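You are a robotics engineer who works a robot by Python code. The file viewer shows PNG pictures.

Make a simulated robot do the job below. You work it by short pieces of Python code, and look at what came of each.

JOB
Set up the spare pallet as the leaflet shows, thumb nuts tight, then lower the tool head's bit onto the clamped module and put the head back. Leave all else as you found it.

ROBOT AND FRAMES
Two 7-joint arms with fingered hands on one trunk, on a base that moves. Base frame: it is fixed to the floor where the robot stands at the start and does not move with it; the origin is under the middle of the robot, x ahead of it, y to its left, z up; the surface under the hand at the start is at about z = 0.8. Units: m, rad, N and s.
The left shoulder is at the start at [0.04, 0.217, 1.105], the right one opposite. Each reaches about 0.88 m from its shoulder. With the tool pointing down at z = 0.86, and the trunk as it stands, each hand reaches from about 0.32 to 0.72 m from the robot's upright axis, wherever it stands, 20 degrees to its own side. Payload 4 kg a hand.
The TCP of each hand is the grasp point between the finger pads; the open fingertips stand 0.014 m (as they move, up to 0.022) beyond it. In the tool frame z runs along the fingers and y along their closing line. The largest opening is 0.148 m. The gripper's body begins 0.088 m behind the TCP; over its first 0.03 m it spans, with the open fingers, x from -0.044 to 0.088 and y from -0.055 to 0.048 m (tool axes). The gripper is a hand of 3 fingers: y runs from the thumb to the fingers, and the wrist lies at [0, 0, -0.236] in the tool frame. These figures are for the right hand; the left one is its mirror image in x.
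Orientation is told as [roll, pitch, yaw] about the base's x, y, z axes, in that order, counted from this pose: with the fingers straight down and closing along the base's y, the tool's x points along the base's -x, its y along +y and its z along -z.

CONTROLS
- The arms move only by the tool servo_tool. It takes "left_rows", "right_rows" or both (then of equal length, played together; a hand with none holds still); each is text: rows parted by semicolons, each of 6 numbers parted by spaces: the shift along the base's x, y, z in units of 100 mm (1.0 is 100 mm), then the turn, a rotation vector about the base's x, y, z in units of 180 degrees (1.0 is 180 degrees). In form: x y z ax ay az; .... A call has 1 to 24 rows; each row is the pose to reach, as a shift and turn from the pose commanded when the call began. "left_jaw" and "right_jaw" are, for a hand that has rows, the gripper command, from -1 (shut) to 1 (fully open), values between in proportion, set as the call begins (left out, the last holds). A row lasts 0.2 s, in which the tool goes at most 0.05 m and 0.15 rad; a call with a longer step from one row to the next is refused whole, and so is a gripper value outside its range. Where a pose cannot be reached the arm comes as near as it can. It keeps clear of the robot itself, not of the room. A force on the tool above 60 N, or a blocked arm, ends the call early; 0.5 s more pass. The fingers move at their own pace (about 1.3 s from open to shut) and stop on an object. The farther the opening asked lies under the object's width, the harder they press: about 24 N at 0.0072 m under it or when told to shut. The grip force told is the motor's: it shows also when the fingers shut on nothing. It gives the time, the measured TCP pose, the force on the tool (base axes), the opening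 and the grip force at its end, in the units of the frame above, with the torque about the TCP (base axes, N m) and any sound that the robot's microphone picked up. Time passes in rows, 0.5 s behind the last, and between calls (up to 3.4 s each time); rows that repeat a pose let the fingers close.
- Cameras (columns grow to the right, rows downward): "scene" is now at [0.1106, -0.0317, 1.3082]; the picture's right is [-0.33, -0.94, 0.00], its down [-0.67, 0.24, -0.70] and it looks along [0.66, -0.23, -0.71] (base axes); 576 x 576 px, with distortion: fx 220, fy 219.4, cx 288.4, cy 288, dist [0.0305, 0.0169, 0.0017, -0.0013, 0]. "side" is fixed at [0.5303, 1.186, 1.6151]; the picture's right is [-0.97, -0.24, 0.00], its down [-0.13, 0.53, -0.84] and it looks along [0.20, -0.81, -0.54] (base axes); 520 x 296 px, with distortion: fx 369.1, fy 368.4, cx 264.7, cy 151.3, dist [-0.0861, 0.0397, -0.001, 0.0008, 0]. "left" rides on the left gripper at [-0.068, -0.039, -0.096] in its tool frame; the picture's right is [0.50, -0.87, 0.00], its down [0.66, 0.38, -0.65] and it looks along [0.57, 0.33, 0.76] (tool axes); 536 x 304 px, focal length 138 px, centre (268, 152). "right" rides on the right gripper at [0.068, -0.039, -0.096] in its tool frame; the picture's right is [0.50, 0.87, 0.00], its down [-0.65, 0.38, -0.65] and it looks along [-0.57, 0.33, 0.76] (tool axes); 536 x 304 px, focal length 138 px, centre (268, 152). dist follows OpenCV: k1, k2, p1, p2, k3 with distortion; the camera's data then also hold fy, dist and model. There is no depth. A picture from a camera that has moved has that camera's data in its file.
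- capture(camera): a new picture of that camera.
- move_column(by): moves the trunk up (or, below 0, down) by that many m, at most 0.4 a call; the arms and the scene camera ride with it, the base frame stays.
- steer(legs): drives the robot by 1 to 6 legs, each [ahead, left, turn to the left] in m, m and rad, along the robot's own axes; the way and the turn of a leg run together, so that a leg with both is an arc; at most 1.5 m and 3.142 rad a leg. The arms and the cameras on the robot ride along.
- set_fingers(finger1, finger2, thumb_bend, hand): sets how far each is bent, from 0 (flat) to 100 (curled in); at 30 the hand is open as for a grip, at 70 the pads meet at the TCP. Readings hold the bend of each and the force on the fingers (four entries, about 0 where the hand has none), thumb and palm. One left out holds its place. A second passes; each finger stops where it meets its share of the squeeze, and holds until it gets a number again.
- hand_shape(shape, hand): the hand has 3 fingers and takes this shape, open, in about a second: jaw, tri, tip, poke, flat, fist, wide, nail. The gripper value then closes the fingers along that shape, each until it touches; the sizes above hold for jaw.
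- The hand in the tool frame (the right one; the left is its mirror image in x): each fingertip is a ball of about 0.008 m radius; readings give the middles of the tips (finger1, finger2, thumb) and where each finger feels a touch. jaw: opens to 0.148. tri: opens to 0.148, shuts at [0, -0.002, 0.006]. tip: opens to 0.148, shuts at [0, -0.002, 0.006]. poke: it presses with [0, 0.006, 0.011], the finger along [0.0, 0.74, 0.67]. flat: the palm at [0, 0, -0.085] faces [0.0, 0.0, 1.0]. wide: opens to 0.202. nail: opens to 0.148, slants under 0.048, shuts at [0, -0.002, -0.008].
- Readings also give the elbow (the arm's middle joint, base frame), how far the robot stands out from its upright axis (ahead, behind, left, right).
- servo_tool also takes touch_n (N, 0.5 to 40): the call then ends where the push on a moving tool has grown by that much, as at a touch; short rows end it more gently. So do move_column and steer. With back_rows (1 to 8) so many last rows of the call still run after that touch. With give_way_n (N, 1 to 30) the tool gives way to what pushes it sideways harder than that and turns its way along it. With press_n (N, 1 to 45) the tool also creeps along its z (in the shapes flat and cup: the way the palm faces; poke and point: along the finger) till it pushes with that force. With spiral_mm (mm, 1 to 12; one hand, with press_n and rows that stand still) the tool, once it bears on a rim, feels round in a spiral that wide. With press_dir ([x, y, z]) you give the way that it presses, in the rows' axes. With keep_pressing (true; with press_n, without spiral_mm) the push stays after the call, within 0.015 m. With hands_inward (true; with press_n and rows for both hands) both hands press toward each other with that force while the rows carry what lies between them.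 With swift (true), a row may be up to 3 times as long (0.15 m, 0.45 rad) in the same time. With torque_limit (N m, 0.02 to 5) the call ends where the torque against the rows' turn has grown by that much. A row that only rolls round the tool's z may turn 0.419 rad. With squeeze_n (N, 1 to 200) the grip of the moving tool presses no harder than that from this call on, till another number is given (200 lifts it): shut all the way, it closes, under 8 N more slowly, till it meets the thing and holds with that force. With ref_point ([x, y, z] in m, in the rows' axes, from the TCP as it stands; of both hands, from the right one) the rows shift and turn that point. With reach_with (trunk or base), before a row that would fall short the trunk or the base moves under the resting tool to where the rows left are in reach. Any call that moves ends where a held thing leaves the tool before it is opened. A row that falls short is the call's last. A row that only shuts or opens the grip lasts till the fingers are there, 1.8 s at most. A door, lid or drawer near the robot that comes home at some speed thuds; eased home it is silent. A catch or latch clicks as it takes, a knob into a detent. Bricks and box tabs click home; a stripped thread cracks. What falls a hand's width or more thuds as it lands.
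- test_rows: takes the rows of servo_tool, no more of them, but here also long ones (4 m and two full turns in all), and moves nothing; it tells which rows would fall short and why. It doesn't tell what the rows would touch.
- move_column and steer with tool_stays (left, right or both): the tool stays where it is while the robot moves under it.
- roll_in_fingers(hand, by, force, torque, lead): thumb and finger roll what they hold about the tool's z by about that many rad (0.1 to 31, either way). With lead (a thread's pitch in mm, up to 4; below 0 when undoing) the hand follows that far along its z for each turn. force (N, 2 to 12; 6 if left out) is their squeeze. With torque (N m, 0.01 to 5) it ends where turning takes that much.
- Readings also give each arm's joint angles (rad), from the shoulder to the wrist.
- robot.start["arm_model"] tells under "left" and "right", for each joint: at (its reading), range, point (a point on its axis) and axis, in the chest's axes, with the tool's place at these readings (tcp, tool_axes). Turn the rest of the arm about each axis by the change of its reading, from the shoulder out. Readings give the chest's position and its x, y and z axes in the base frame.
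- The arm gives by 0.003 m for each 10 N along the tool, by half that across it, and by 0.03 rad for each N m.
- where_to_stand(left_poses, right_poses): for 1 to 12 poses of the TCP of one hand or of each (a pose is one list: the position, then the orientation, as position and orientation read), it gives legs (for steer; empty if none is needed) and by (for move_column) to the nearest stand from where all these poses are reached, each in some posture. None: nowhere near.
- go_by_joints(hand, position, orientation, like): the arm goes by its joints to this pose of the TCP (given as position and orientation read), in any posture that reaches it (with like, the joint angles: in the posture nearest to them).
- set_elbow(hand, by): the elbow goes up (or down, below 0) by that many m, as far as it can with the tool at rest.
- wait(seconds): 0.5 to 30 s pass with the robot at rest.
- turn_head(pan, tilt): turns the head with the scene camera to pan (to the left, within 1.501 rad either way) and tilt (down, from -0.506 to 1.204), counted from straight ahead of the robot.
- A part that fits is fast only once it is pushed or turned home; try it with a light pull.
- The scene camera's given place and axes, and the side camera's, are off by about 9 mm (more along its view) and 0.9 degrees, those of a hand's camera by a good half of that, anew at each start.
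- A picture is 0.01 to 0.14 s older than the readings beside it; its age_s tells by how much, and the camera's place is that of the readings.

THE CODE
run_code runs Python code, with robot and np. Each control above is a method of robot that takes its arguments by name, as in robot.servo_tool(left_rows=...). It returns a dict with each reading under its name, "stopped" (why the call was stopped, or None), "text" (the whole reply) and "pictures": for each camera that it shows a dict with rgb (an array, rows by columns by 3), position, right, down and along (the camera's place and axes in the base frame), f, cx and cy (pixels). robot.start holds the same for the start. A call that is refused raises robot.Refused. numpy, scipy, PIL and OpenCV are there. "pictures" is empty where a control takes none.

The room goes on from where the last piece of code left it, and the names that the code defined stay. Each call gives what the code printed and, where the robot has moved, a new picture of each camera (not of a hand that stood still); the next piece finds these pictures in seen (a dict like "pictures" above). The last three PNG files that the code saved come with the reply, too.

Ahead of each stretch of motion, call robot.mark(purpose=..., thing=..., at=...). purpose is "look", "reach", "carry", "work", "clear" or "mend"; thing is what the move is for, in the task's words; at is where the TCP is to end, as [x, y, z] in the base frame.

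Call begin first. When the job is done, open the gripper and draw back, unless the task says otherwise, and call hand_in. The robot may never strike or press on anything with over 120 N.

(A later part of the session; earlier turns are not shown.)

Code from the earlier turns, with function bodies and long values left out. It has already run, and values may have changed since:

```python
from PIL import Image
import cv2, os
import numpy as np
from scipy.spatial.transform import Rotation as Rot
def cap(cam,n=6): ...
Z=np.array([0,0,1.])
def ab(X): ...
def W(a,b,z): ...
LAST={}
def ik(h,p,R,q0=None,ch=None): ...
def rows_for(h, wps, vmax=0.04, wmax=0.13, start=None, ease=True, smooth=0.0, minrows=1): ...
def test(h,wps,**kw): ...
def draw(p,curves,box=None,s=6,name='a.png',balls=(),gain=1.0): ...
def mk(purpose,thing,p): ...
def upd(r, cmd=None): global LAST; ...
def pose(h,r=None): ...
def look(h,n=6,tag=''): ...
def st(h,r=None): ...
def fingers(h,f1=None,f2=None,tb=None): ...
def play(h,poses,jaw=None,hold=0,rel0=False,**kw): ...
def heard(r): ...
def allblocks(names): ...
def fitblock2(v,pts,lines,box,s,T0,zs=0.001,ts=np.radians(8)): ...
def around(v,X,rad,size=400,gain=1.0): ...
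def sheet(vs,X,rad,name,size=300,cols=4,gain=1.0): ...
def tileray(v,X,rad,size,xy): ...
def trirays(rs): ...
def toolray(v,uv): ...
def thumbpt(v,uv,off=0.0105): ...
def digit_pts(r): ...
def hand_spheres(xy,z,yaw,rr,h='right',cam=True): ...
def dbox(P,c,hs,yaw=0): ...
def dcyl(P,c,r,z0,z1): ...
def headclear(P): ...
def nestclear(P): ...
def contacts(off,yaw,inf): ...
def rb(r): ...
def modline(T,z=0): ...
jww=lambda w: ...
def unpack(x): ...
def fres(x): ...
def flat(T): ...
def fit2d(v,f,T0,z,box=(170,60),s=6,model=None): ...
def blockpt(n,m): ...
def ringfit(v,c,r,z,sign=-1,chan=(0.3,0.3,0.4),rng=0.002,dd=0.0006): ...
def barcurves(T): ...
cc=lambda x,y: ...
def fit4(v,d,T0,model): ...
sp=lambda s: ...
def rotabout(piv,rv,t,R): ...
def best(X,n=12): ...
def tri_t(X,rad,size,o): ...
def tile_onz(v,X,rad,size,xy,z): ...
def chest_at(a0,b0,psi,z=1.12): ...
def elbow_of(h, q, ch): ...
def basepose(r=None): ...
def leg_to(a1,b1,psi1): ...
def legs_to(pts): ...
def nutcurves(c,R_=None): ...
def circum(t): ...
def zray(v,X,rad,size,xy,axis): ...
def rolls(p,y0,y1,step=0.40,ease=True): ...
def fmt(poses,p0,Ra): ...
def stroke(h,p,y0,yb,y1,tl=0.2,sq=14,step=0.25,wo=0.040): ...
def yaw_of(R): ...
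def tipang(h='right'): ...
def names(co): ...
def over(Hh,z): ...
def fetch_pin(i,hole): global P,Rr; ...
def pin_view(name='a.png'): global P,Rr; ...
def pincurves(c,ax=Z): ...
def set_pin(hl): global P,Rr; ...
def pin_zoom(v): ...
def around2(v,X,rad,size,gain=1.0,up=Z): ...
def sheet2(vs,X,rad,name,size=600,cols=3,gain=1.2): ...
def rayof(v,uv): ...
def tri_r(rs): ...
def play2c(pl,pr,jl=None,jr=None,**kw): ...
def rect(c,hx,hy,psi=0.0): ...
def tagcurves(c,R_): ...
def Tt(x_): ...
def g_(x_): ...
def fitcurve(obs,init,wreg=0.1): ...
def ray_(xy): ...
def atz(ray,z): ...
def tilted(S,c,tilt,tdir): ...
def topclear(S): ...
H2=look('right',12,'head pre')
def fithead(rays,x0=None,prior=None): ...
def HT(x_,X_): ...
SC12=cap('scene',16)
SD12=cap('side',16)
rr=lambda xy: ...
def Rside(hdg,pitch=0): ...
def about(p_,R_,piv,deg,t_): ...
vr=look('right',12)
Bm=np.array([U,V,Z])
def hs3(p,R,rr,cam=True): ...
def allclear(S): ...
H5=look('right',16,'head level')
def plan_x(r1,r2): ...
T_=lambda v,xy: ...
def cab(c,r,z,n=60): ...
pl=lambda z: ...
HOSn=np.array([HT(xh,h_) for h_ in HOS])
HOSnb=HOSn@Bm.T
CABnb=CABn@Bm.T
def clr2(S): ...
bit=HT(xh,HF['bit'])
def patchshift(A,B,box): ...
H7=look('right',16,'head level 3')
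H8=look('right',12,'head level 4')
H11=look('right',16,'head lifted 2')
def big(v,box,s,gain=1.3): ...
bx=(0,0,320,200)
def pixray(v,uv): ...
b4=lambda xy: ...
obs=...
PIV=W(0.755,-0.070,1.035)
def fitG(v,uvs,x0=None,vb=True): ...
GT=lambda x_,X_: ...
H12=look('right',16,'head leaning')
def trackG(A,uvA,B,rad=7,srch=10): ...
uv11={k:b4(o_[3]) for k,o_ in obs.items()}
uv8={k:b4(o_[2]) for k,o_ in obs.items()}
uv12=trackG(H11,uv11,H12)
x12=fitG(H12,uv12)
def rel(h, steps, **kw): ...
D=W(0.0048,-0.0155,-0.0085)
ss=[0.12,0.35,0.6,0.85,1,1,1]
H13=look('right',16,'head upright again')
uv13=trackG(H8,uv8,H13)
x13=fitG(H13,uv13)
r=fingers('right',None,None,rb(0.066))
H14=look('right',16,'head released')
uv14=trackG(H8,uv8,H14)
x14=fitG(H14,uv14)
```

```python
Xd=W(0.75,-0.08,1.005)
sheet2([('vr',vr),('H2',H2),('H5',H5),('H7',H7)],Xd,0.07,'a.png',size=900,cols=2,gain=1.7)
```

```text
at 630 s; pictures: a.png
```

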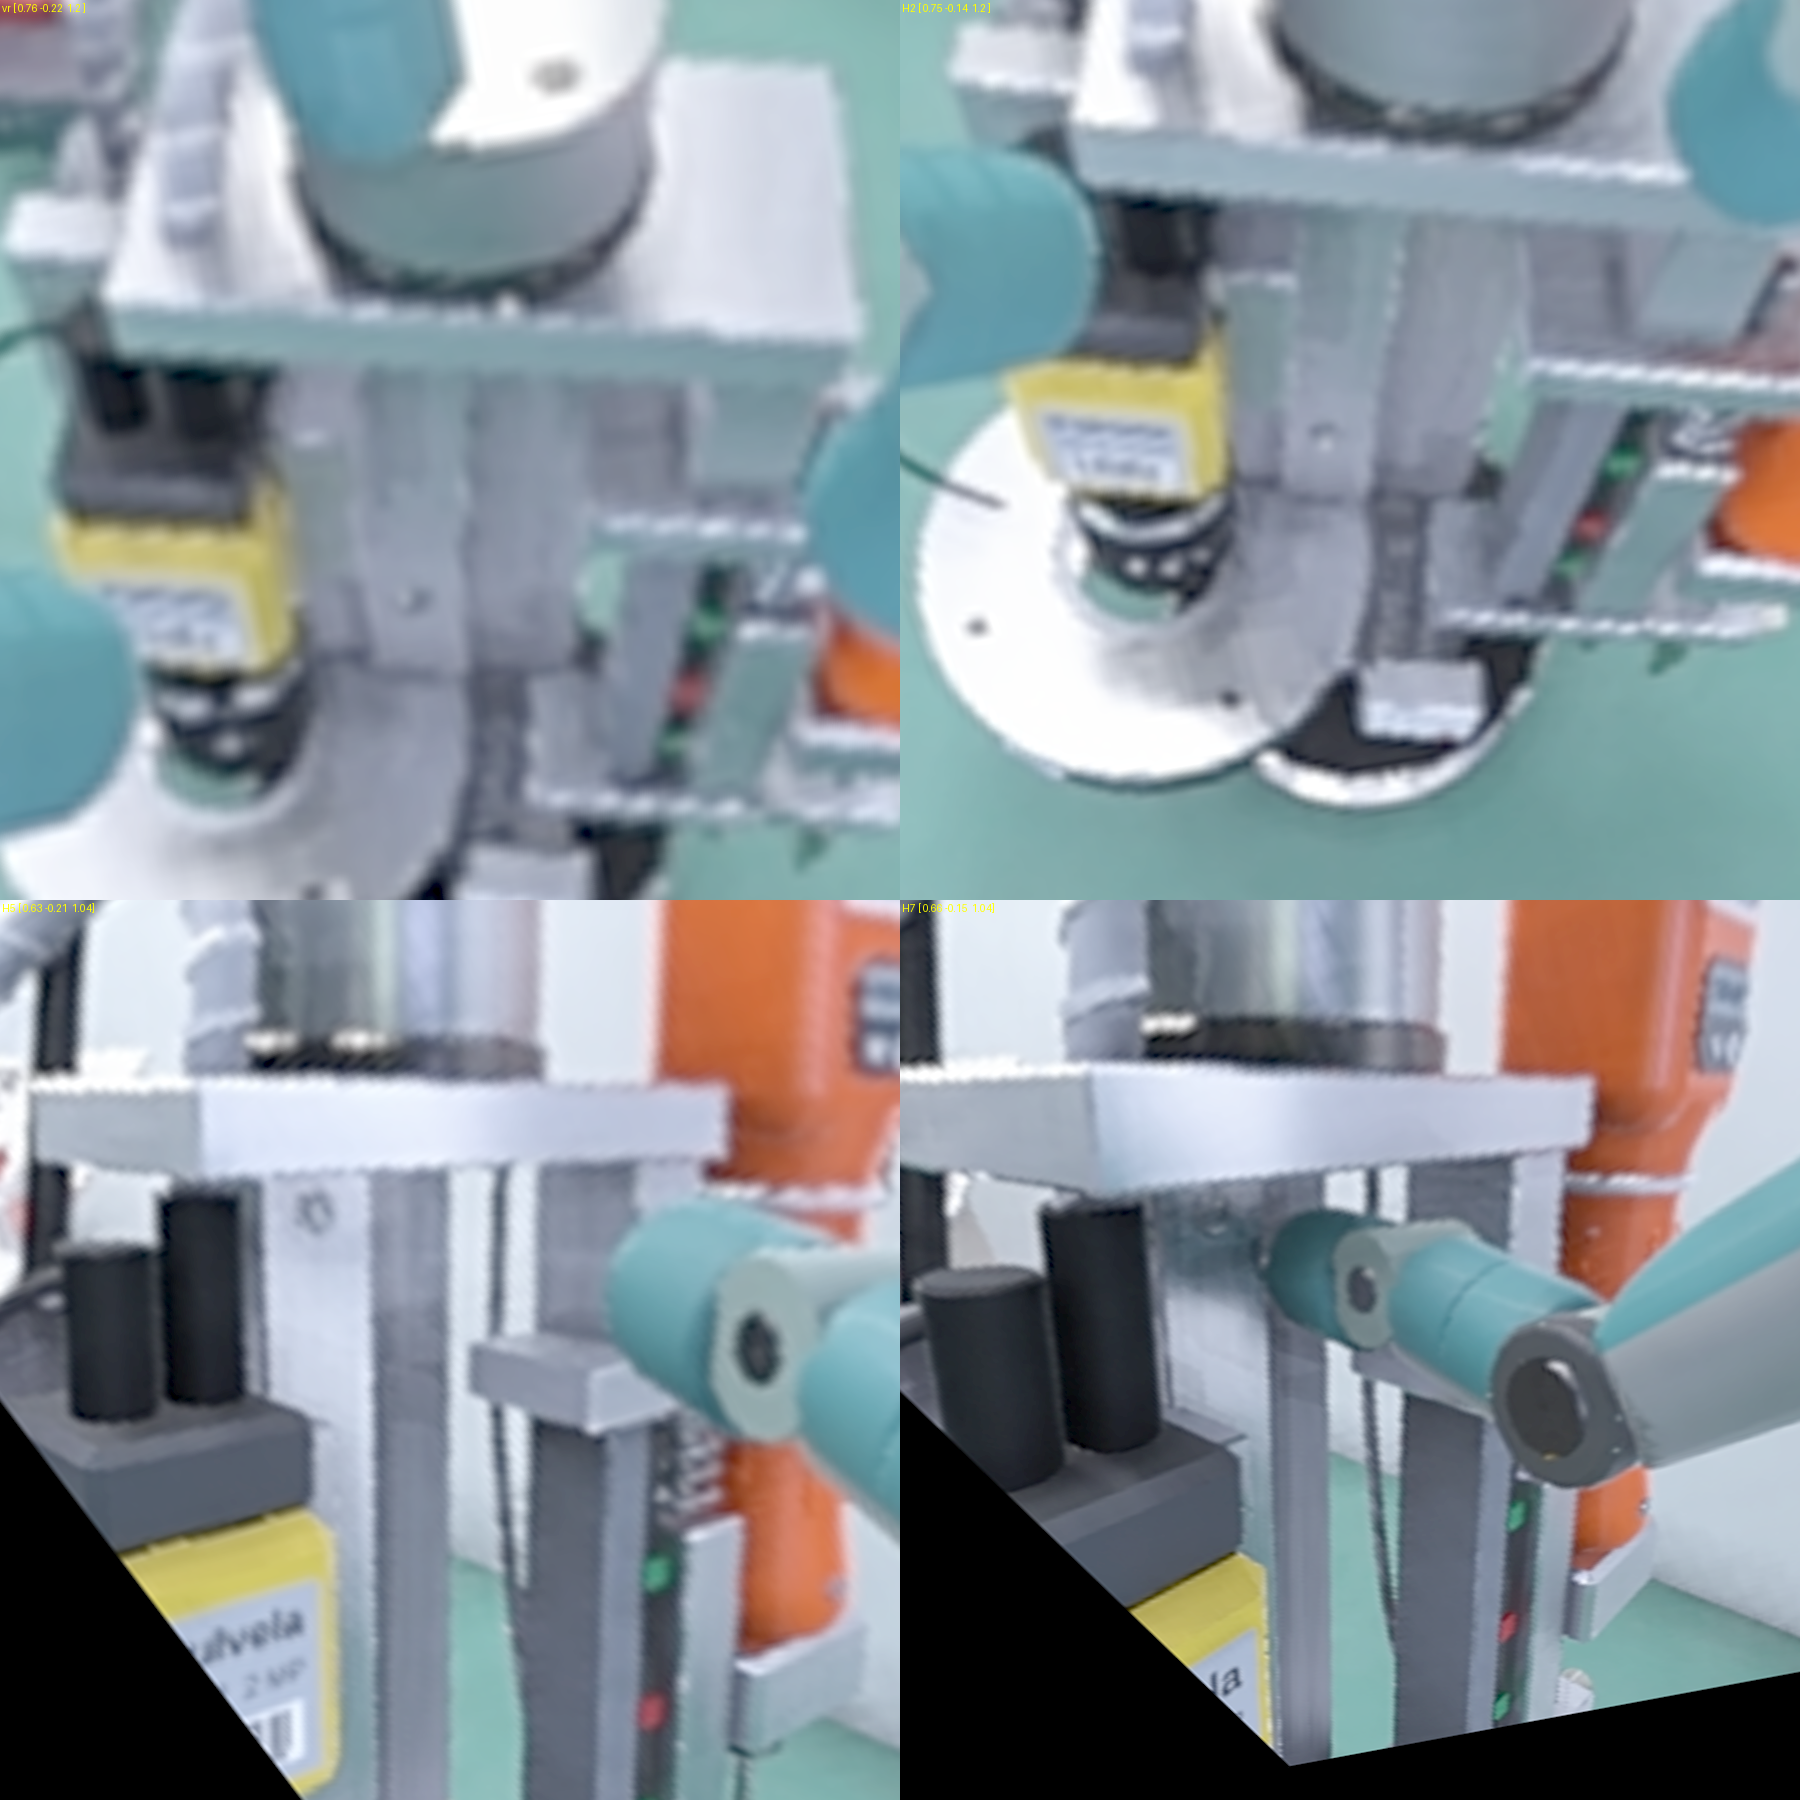

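```python
T2=lambda v,xy: tileray(v,Xd,0.07,900,xy)
for n,a_,b_,c_ in [('cam dark BR top',(245,482),(308,1420),(1240,1455)),('yellow BR top',(272,535),(330,1535),(1265,1580)),('label BR top',(238,590),(320,1580),(1256,1630)),('conn2 base',(208,425),(204,1395),(1112,1435)),('post FR bottom',(690,492),(636,1345),None),('plate FR top',(103,305),(202,1082),(1093,1065)),('plate BR top',(860,338),(727,1085),(1592,1080)),('g2',(708,625),(657,1574),(1517,1514)),('red',(686,690),(652,1712),(1507,1628)),('brk FR',(598,520),(586,1378),None)]:
    print(n,end=' '); tri_r([T2(v,xy) for v,xy in zip([vr,H5,H7],[a_,b_,c_]) if xy])
print(plan_x(T2(vr,(700,400)),T2(H5,(636,1180))),plan_x(T2(vr,(700,400)),T2(H7,(1513,1180))))
print(plan_x(T2(vr,(585,400)),T2(H5,(538,1200))),plan_x(T2(vr,(470,400)),T2(H5,(372,1200))),plan_x(T2(vr,(360,400)),T2(H5,(265,1200))))
```

```text
cam dark BR top [ 0.7192 -0.0867  1.001 ] [1.8, 0.5, 1.9]
yellow BR top [ 0.7218 -0.0868  0.9833] [2.9, 0.2, 3.0]
label BR top [ 0.716  -0.0934  0.9804] [0.7, 0.3, 1.0]
conn2 base [ 0.7107 -0.0748  1.0026] [0.7, 1.0, 0.3]
post FR bottom [ 0.7879 -0.0848  1.0016] [0.7, 0.7]
plate FR top [ 0.7048 -0.0873  1.0455] [0.5, 0.4, 0.8]
plate BR top [ 0.8042 -0.0897  1.0456] [1.3, 0.4, 1.0]
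g2 [ 0.7967 -0.0849  0.9574] [1.6, 0.8, 1.3]
red [ 0.7964 -0.0846  0.9292] [2.2, 0.8, 1.5]
brk FR [ 0.7735 -0.0874  0.9981] [0.1, 0.1]
(array([ 0.7854, -0.0865,  1.0288]), np.float64(1.0299)) (array([ 0.7854, -0.0866,  1.0289]), np.float64(1.0285))
(array([ 0.7702, -0.0788,  1.0175]), np.float64(1.027)) (array([ 0.7526, -0.0573,  0.9875]), np.float64(1.0266)) (array([ 0.7331, -0.055 ,  0.9833]), np.float64(1.0275))
at 630 s; pictures: none, as the robot has not moved
```

```python
xs=np.r_[W(0.0045,-0.0155,0),np.radians(-3.2)*Z]
def tohead(S,x_):
    P=S[:,:3]@Bm; P=PIV+(P-PIV-x_[:3])@Rot.from_rotvec(x_[3:]).as_matrix(); return np.c_[P@Bm.T,S[:,3]]
def boxlim(S,lo,hi): lo=np.array(lo);hi=np.array(hi); return dbox(S,(lo+hi)/2,(hi-lo)/2)
def clr3(S,x_=None):
    S=tohead(S,xs if x_ is None else x_)
    d=lambda C,r_:(np.linalg.norm(S[:,None,:3]-C[None],axis=2)-S[:,3:4]-r_).min()
    o=dict(hose=d(HOSnb,0.0045),cable=d(CABnb,0.004),driver=boxlim(S,[0.817,-0.098,0.93],[0.856,-0.058,1.115]),
      knob=dcyl(S,(0.7522,-0.0606),0.025,1.045,1.075),plate=dbox(S,np.array([0.755,-0.062,1.040]),np.array([0.050,0.0265,0.0055]),-1.5),
      col=boxlim(S,[0.73,-0.0565,0.86],[0.776,-0.03,1.035]),post=boxlim(S,[0.7855,-0.0865,0.999],[0.803,-0.05,1.035]),brk=boxlim(S,[0.7735,-0.088,0.88],[0.82,-0.06,0.999]),
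      cam=boxlim(S,[0.683,-0.095,0.92],[0.722,-0.058,1.002]),conn=boxlim(S,[0.69,-0.082,1.0],[0.717,-0.068,1.031]),ring=dcyl(S,(0.698,-0.077),0.053,0.857,0.882))
    return {k:round(float(v)*1000) for k,v in o.items()}
flip=Rot.from_euler('z',np.pi).as_matrix()
rfB=0.012
for hd in [76,80,84]:
  for a0 in [0.751,0.754]:
    RB=Rside(hd,0)@flip; GB=GT(xs,W(a0,-0.068,1.034-0.0075+rfB/2))-0.006*RB[:,2]
    print(hd,a0,clr3(hs3(GB-0.005*Z,RB,[0.068,rfB,rfB])))
  q_,e1,e2=ik('right',GB,RB,q0=np.array(LAST['right_joint angles'])-[0,0,0,0,0,0,np.pi]); q2,e3,e4=ik('right',GB-0.06*RB[:,2],RB,q0=q_); print(q_.round(2),q2.round(2),e3)
```

```text
76 0.751 {'hose': 23, 'cable': 36, 'driver': 31, 'knob': 12, 'plate': 4, 'col': 2, 'post': 9, 'brk': 8, 'cam': -3, 'conn': -1, 'ring': 106}
76 0.754 {'hose': 25, 'cable': 38, 'driver': 29, 'knob': 12, 'plate': 4, 'col': 2, 'post': 6, 'brk': 7, 'cam': -3, 'conn': 0, 'ring': 107}
[ 1.28  1.03 -1.37  1.01 -0.45  1.41 -2.1 ] [ 1.28  1.08 -1.39  0.89 -0.51  1.62 -2.2 ] 3.0311997941363628e-06
80 0.751 {'hose': 23, 'cable': 36, 'driver': 27, 'knob': 12, 'plate': 4, 'col': 3, 'post': 7, 'brk': 7, 'cam': -2, 'conn': 1, 'ring': 108}
80 0.754 {'hose': 25, 'cable': 38, 'driver': 25, 'knob': 12, 'plate': 4, 'col': 3, 'post': 4, 'brk': 7, 'cam': -2, 'conn': 3, 'ring': 108}
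[ 1.31  0.97 -1.4   0.87 -0.53  1.59 -2.17] [ 1.33  0.98 -1.43  0.67 -0.63  1.87 -2.31] 6.845364212897327e-06
84 0.751 {'hose': 23, 'cable': 36, 'driver': 23, 'knob': 12, 'plate': 4, 'col': 3, 'post': 4, 'brk': 6, 'cam': -1, 'conn': 3, 'ring': 110}
84 0.754 {'hose': 25, 'cable': 39, 'driver': 21, 'knob': 12, 'plate': 4, 'col': 3, 'post': 2, 'brk': 6, 'cam': -1, 'conn': 6, 'ring': 110}
[ 1.35  0.89 -1.43  0.7  -0.61  1.8  -2.27] [ 1.39  0.77 -1.57  0.21 -0.83  2.36 -2.61] 0.0005271934414652091
at 630 s; pictures: none, as the robot has not moved
```

```python
def digs(p,R,rr):
    o=[]
    for hd,r in zip([270,30,150],rr):
        k=digit_pts(r); kk=np.vstack([k,(k[:-1]+k[1:])/2]); o.append(np.c_[kk[:,0]*np.cos(np.radians(hd)),kk[:,0]*np.sin(np.radians(hd)),-kk[:,1],kk[:,2]])
    o=np.vstack(o); return np.c_[(p+o[:,:3]@R.T)@Bm.T,o[:,3]]
def side(S):
    return np.array([boxlim(S,[0.73,-0.0565,0.86],[0.776,-0.03,1.035]),boxlim(S,[0.7855,-0.0865,0.999],[0.803,-0.05,1.035]),boxlim(S,[0.7735,-0.088,0.88],[0.82,-0.06,0.999]),boxlim(S,[0.683,-0.094,0.92],[0.721,-0.058,1.002]),dcyl(S,(0.711,-0.075),0.0055,1.0,1.031)])
res=[]
for rf_ in [0.009]:
 for hd in [80,84,88]:
  for pit in [0,4]:
   for roll in [-10,-5,0,5,10]:
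    for a0 in [0.752,0.754,0.756,0.758]:
     for b0 in [-0.069,-0.072]:
        RB=Rside(hd,pit)@Rot.from_euler('z',np.pi+np.radians(roll)).as_matrix(); GB=W(a0,b0,1.0345-0.008-0.003)-RB@np.array([0,rf_/2,0.006])
        c=side(digs(GB,RB,[0.066,rf_,rf_])); res.append((c.min(),rf_,hd,pit,roll,a0,b0,c))
res.sort(key=lambda t:-t[0])
seen_=set()
for t in res:
    k=(t[2],t[3],t[6],t[4]==0)
    if k in seen_: continue
    seen_.add(k); print(t[1:7],(t[7]*1000).round(1))
```

```text
(0.009, 88, 4, 10, 0.752, -0.072) [ 7.6  8.7  8.1  9.5 11.7]
(0.009, 84, 4, 10, 0.754, -0.072) [ 7.1  8.8  8.8  8.7 11. ]
(0.009, 84, 0, 10, 0.756, -0.072) [ 7.2  6.7  6.9  6.7 12.3]
(0.009, 80, 4, 10, 0.754, -0.072) [ 6.6 10.6  9.7  7.9  8.7]
(0.009, 88, 0, 10, 0.752, -0.072) [ 7.7  8.3  6.3  7.4 11.6]
(0.009, 88, 4, 0, 0.752, -0.072) [ 7.7  7.3 11.   5.9 12.5]
(0.009, 80, 0, 10, 0.758, -0.072) [ 6.7  6.5  7.3  5.6 11. ]
(0.009, 84, 4, 0, 0.756, -0.072) [ 7.2  5.8 11.3  5.1 13.4]
(0.009, 88, 4, 5, 0.752, -0.069) [ 4.7  6.2  8.1  6.2 10.2]
(0.009, 88, 0, 10, 0.752, -0.069) [4.7 6.6 4.6 6.2 9.7]
(0.009, 88, 0, 0, 0.754, -0.072) [ 7.7  5.5  9.2  4.3 13.9]
(0.009, 88, 4, 0, 0.752, -0.069) [ 4.7  5.5  9.8  4.3 10.8]
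(0.009, 84, 0, 10, 0.756, -0.069) [ 4.2  5.5  5.2  5.4 10. ]
(0.009, 84, 4, 5, 0.754, -0.069) [4.1 6.8 8.7 5.4 9.4]
(0.009, 80, 4, 0, 0.758, -0.072) [ 6.6  5.7 11.6  3.9 12.3]
(0.009, 80, 0, 10, 0.758, -0.069) [3.7 5.5 5.8 4.4 8.6]
(0.009, 80, 4, 5, 0.758, -0.069) [3.6 5.1 9.1 4.5 9.4]
(0.009, 84, 0, 0, 0.758, -0.072) [ 7.2  3.8  9.8  3.6 14.5]
(0.009, 84, 4, 0, 0.756, -0.069) [ 4.2  4.5 10.3  3.5 11.3]
(0.009, 88, 0, 0, 0.754, -0.069) [ 4.7  3.5  7.9  2.5 11.9]
(0.009, 80, 4, 0, 0.758, -0.069) [ 3.6  4.6 10.7  2.2 10.1]
(0.009, 84, 0, 0, 0.758, -0.069) [ 4.2  2.5  8.5  1.5 12.4]
(0.009, 80, 0, 0, 0.758, -0.072) [ 6.6  5.5 10.1  1.4 12. ]
(0.009, 80, 0, 0, 0.758, -0.069) [ 3.6  4.4  9.  -0.3  9.7]
at 630 s; pictures: none, as the robot has not moved
```

```python
rz=lambda d: Rot.from_euler('z',np.radians(d)).as_matrix()
rfB=0.009
RB=Rside(86-3.2,1.0)@flip; GB=GT(xs,W(0.755,-0.071,1.0345-0.008))-RB@np.array([0,rfB/2,0.006]); GBa=GB-0.003*Z
RBp=Rside(78,1.0)@flip; PBp=GBa-0.05*Rside(80)[:,2]
p_,R_=pose('right'); zb=Rside(76)[:,2]
wps=[(p_+0.007*Z-0.002*zb,R_),(p_+0.008*Z-0.035*zb,R_),(p_+0.0*Z-0.066*zb,Rside(76)@rz(-25)),(W(0.738,-0.160,1.06),Rside(76)@rz(-80)),(W(0.741,-0.155,1.04),Rside(77)@rz(-135)),(PBp,RBp)]
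ps=rows_for('right',wps,0.014,0.145,smooth=0.5); print(len(ps))
q=np.array(LAST['right_joint angles'])
for p,R in ps:
    q,e1,e2=ik('right',p,R,q0=q); c=clr3(hs3(p,R,[0.083,0.01,0.01])); k=min(c,key=c.get)
    print(ab(p),q.round(2),round(e1,4),k,c[k])
r=test('right',wps+[(GBa,RB)],vmax=0.014,wmax=0.145,smooth=0.5)
```

```text
26
[ 0.7556 -0.0947  1.083 ] [ 1.39  1.07 -1.38  1.05 -0.48  1.39  1.16] 0.0 knob 4
[ 0.7526 -0.1068  1.085 ] [ 1.39  1.08 -1.38  1.03 -0.49  1.43  1.14] 0.0 knob 7
[ 0.7493 -0.1201  1.0854] [ 1.39  1.09 -1.39  1.   -0.5   1.48  1.12] 0.0 knob 13
[ 0.7465 -0.1313  1.084 ] [ 1.38  1.1  -1.37  0.98 -0.52  1.52  1.02] 0.0 knob 21
[ 0.7441 -0.141   1.0814] [ 1.37  1.1  -1.35  0.95 -0.55  1.56  0.86] 0.0 knob 29
[ 0.7416 -0.1507  1.0788] [ 1.35  1.11 -1.33  0.92 -0.58  1.61  0.7 ] 0.0 knob 38
[ 0.7403 -0.1557  1.0762] [ 1.33  1.11 -1.31  0.91 -0.6   1.63  0.55] 0.0 knob 43
[ 0.7399 -0.1564  1.0736] [ 1.32  1.11 -1.28  0.91 -0.61  1.63  0.4 ] 0.0 knob 44
[ 0.7396 -0.1571  1.071 ] [ 1.3   1.1  -1.26  0.9  -0.62  1.64  0.26] 0.0 knob 45
[ 0.7392 -0.1578  1.0684] [ 1.28  1.1  -1.24  0.9  -0.64  1.64  0.12] 0.0 plate 44
[ 0.7388 -0.1585  1.0657] [ 1.27  1.1  -1.21  0.9  -0.65  1.65 -0.03] 0.0 plate 43
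[ 0.7384 -0.1592  1.0631] [ 1.25  1.1  -1.19  0.9  -0.66  1.65 -0.17] 0.0 plate 43
[ 0.7381 -0.1598  1.0605] [ 1.23  1.1  -1.17  0.89 -0.68  1.66 -0.31] 0.0 plate 43
[ 0.7384 -0.1594  1.0576] [ 1.22  1.09 -1.14  0.89 -0.69  1.66 -0.46] 0.0 plate 43
[ 0.7388 -0.1587  1.0547] [ 1.2   1.08 -1.12  0.88 -0.71  1.67 -0.6 ] 0.0 plate 42
[ 0.7392 -0.1579  1.0517] [ 1.19  1.07 -1.1   0.87 -0.72  1.68 -0.75] 0.0 plate 41
[ 0.7397 -0.1572  1.0487] [ 1.18  1.06 -1.08  0.86 -0.74  1.69 -0.9 ] 0.0 plate 41
[ 0.7401 -0.1564  1.0458] [ 1.17  1.06 -1.06  0.85 -0.76  1.7  -1.04] 0.0 plate 39
[ 0.7406 -0.1557  1.0428] [ 1.16  1.05 -1.04  0.84 -0.78  1.71 -1.19] 0.0 plate 38
[ 0.7412 -0.1547  1.04  ] [ 1.15  1.04 -1.02  0.83 -0.8   1.72 -1.33] 0.0 plate 37
[ 0.7427 -0.1524  1.0377] [ 1.14  1.03 -1.01  0.82 -0.82  1.73 -1.48] 0.0 plate 35
[ 0.7444 -0.15    1.0355] [ 1.14  1.01 -0.99  0.81 -0.84  1.74 -1.62] 0.0 plate 32
[ 0.746  -0.1476  1.0334] [ 1.14  1.   -0.98  0.8  -0.86  1.75 -1.77] 0.0 plate 30
[ 0.7476 -0.1451  1.0312] [ 1.13  0.99 -0.96  0.79 -0.88  1.76 -1.91] 0.0 plate 28
[ 0.7493 -0.1427  1.0291] [ 1.13  0.98 -0.95  0.78 -0.9   1.76 -2.05] 0.0 plate 26
[ 0.75   -0.1416  1.0281] [ 1.13  0.97 -0.94  0.77 -0.91  1.77 -2.12] 0.0 plate 26
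24 every row is in reach
right fingertips at the last pose, as now bent (base frame): [[0.711, -0.302, 1.019], [0.697, -0.295, 1.019], [0.703, -0.299, 1.108]]
at 630 s; pictures: scene, side
```

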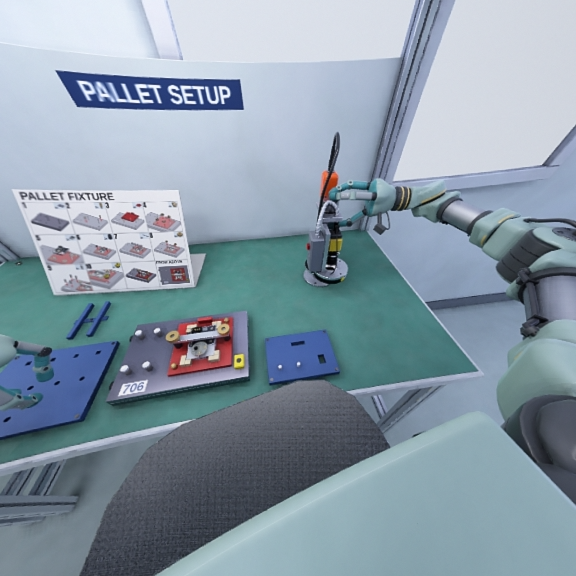

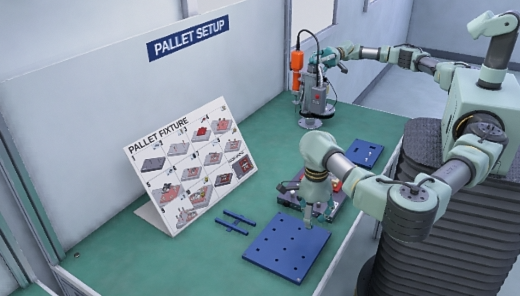

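```python
ps=[(p_+0.005*Z,R_)]+rows_for('right',wps,0.014,0.18,smooth=0.5,start=(p_+0.005*Z,R_)); print(len(ps))
mk('mend','tool head',PBp)
r=play('right',ps,swift=True); st('right',r); heard(r)
r=fingers('right',70,70,rb(0.066))
H15=look('right',16,'head flipped 1')
GS=lambda C:np.array([GT(xs,c) for c in C])
p_,R_=pose('right'); tips=[p_+R_@np.array(t) for t in LAST['right_fingertips']]; print([ab(t) for t in tips])
_=draw(H15,[GS(cab((0.7522,-0.0606),0.025,1.0754)),GS(pl(1.045)),GS(pl(1.034)),GS(HOSn),GS([bit])],s=3,name='a.png',balls=[(t,0.008) for t in tips])
sheet2([('H15',H15)],GT(xs,W(0.752,-0.08,1.02)),0.08,'b.png',size=1000,cols=1,gain=1.5)
```

```text
23
right abz [ 0.7546 -0.0958  1.0794] rpy [ 89.67   0.18 -14.1 ] F [0.2 0.8 0.1] M [ 0.01 -0.02  0.01] w 0.0603 g 0.0 ff [0.0, 0.0, 0.0, 0.1, 0.0, 0.1] q7 1.173 t 631.5 | stopped in row 4 (right hand): the held thing left the tool; the commanded pose is now the measured one
  >> stopped in row 4 (right hand): the held thing left the tool; the commanded pose is now the measured one
[[0.0075, 0.0034, 0.0063], [-0.008, 0.0041, 0.0061], [-0.0006, -0.0684, 0.0057]] [70.0, 69.0, 40.0] [0.0, 0.0, 0.0, 0.0, 0.0, 0.1] None
[array([ 0.7489, -0.0877,  1.0828]), array([ 0.7639, -0.0917,  1.0835]), array([ 0.7563, -0.0906,  1.011 ])]
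at 633 s; pictures: scene, right, side, a.png, b.png
```

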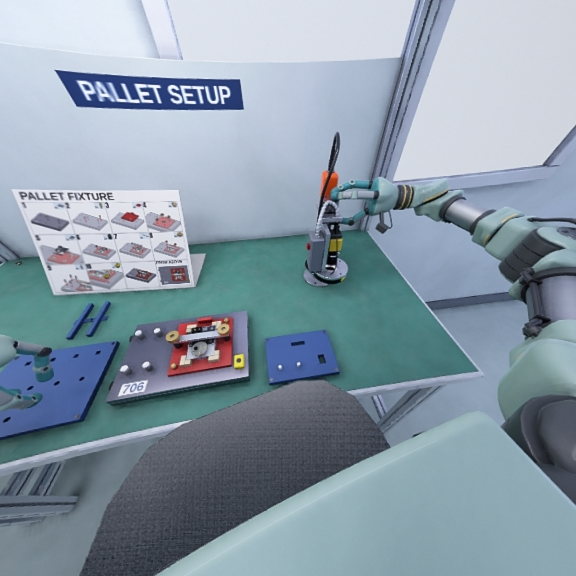

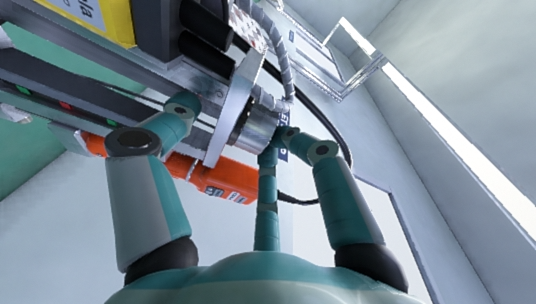

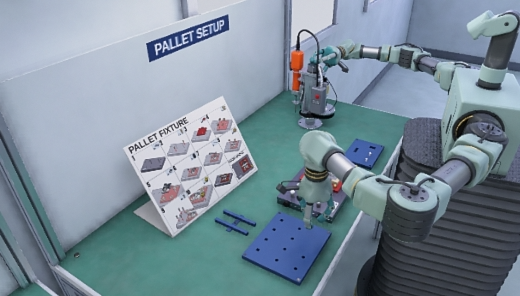

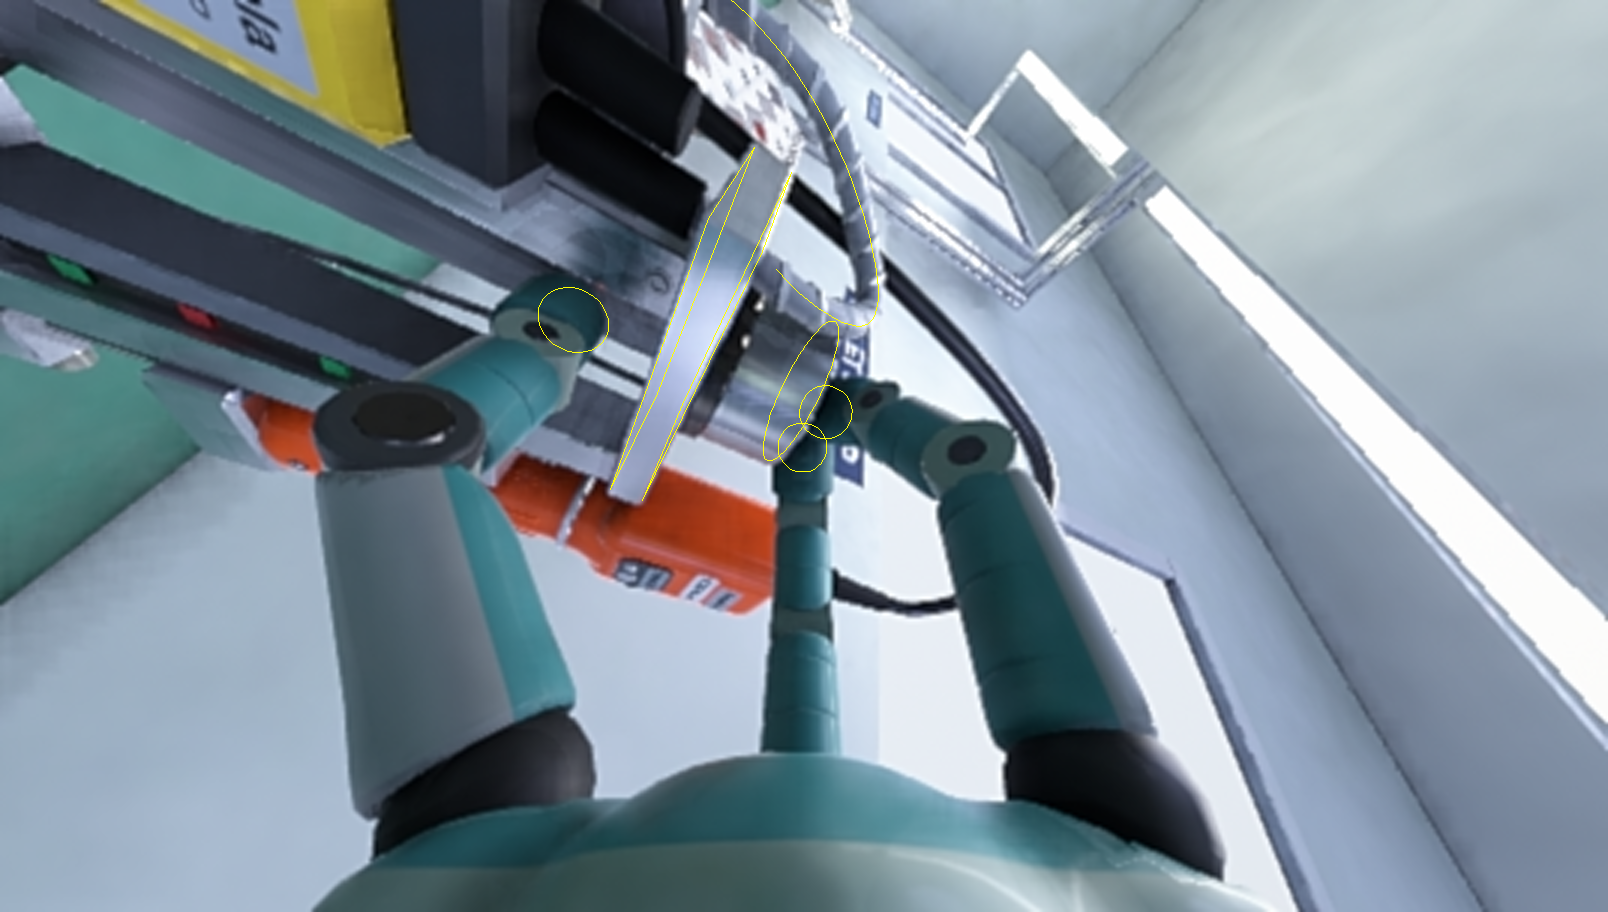

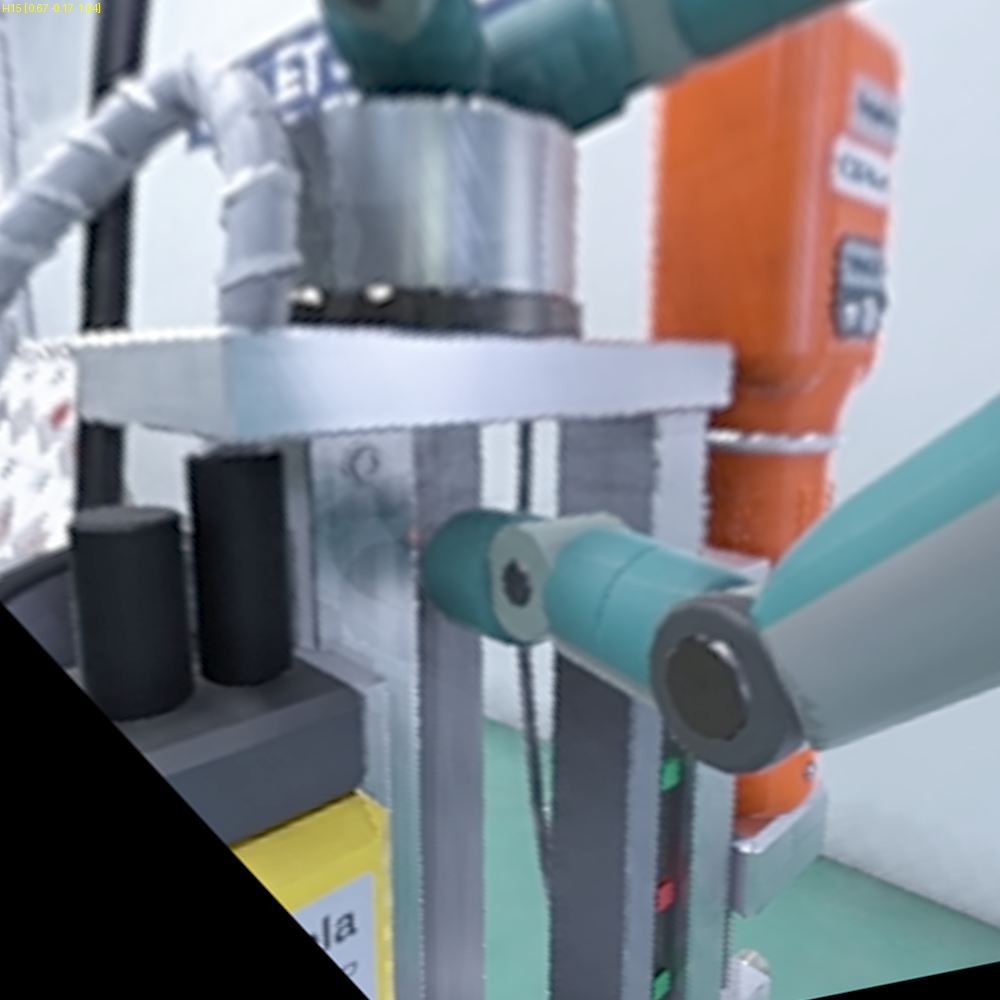

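```python
p_,R_=pose('right')
wps2=[(p_+0.006*Z-0.03*zb,R_)]+wps[2:]
ps=[(p_+0.004*Z-0.002*zb,R_)]+rows_for('right',wps2,0.014,0.18,smooth=0.5,start=(p_+0.004*Z-0.002*zb,R_)); print(len(ps),[min(clr3(hs3(p,R,[0.068,0.009,0.009])).values()) for p,R in ps])
mk('mend','tool head',PBp)
r=play('right',ps,swift=True); st('right',r); heard(r)
H15=look('right',16,'head flipped 1')
p_,R_=pose('right'); tips=[p_+R_@np.array(t) for t in LAST['right_fingertips']]; print([ab(t) for t in tips])
_=draw(H15,[GS(cab((0.7522,-0.0606),0.025,1.0754)),GS(pl(1.045)),GS(pl(1.034)),GS(HOSn),GS([bit])],s=3,name='a.png',balls=[(t,0.008) for t in tips])
sheet2([('H15',H15)],GT(xs,W(0.752,-0.08,1.02)),0.08,'b.png',size=1000,cols=1,gain=1.5)
```

```text
22 [4, 5, 11, 21, 31, 41, 44, 45, 44, 44, 44, 43, 42, 41, 40, 39, 37, 34, 31, 29, 26, 26]
right abz [ 0.7503 -0.1413  1.0283] rpy [-88.98  -0.06 167.99] F [-1.8  0.5 -0.4] M [-0.01  0.02  0.02] w 0.058 g 0.1 ff [0.1, 0.0, 0.0, 0.0, 0.1, 0.0] q7 -2.072 t 637.6 | None
[array([ 0.7589, -0.1368,  1.0248]), array([ 0.7437, -0.1338,  1.0241]), array([ 0.7512, -0.1345,  1.0966])]
at 638 s; pictures: scene, right, side, a.png, b.png
```

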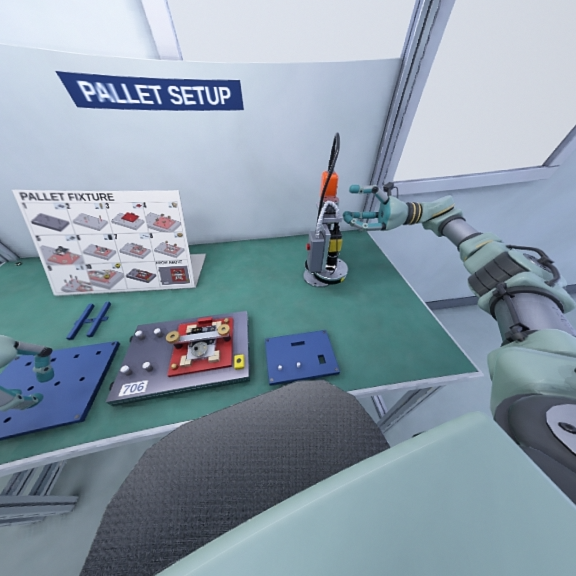

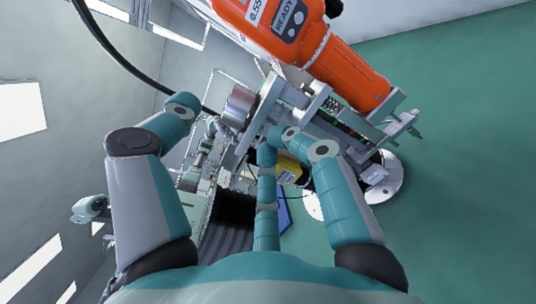

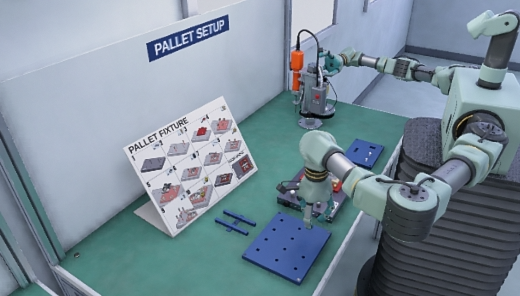

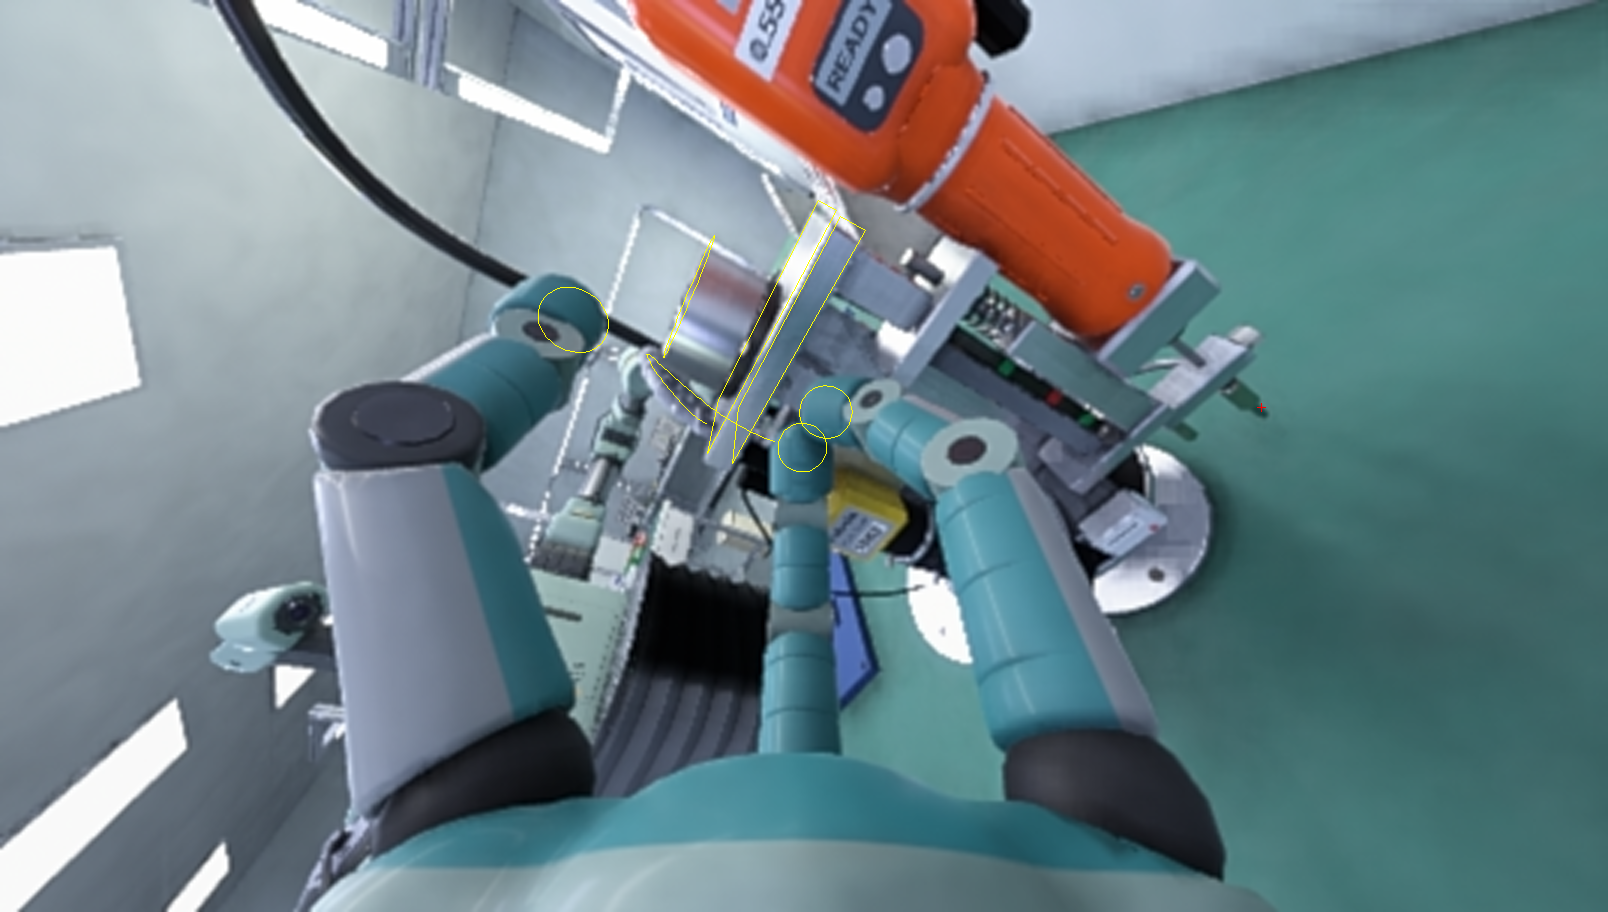

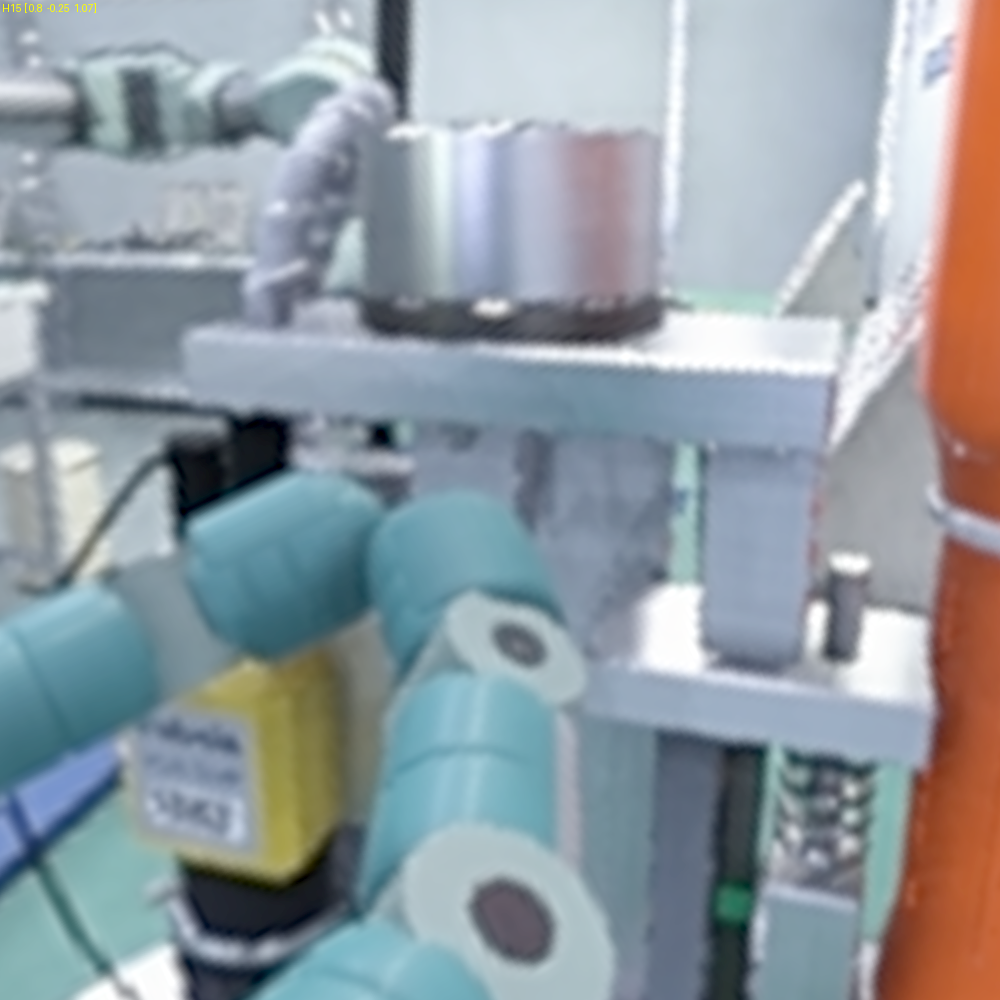

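```python
Xe=GT(xs,W(0.752,-0.08,1.02)); T3=lambda xy: tileray(H15,Xe,0.08,1000,xy)
MOD=dict(pFRt=W(0.7048,-0.0873,1.0455),pBRt=W(0.8042,-0.0897,1.0456),pBRb=W(0.8042,-0.0897,1.0345),brk=W(0.7735,-0.0874,0.9981),g2=W(0.7967,-0.0849,0.9574),postF=W(0.7854,-0.0865,1.02),knobc=W(0.7522,-0.0606,1.064),bit=bit)
for k,xy in dict(pFRt=(187,335),pBRt=(833,372),pBRb=(826,448),brk=(585,662),g2=(732,903),postF=(706,540),knobc=(511,200)).items():
    o,e=T3(xy); X_=GT(xs,MOD[k]); d=o+e*((X_-o)@e)-X_; print(k,(ab(d)*1000).round(1))
o,e=pixray(H15,((1263+.5)/3-.5,(412+.5)/3-.5)); X_=GT(xs,bit); print('bit',(ab(o+e*((X_-o)@e)-X_)*1000).round(1))
SC14=cap('scene',16); SC14['hand']='scene'; SD14=cap('side',16); SD14['hand']='side'
sheet2([('SC12',SC12),('SD12',SD12),('SC14',SC14),('SD14',SD14)],W(0.752,-0.06,0.86),0.11,'b.png',size=660,cols=2)
```

```text
pFRt [-2.1 -1.3 -0.1]
pBRt [-3.3  0.1 -0.8]
pBRb [-3.3  0.2 -0. ]
brk [-5.1 -0.9 -0.3]
g2 [-3.7 -0.2 -0.3]
postF [ 0.1 -0.4 -1.1]
knobc [-4.  -0.9  1.8]
bit [-1.4 -1.3 -1. ]
at 638 s; pictures: b.png
```

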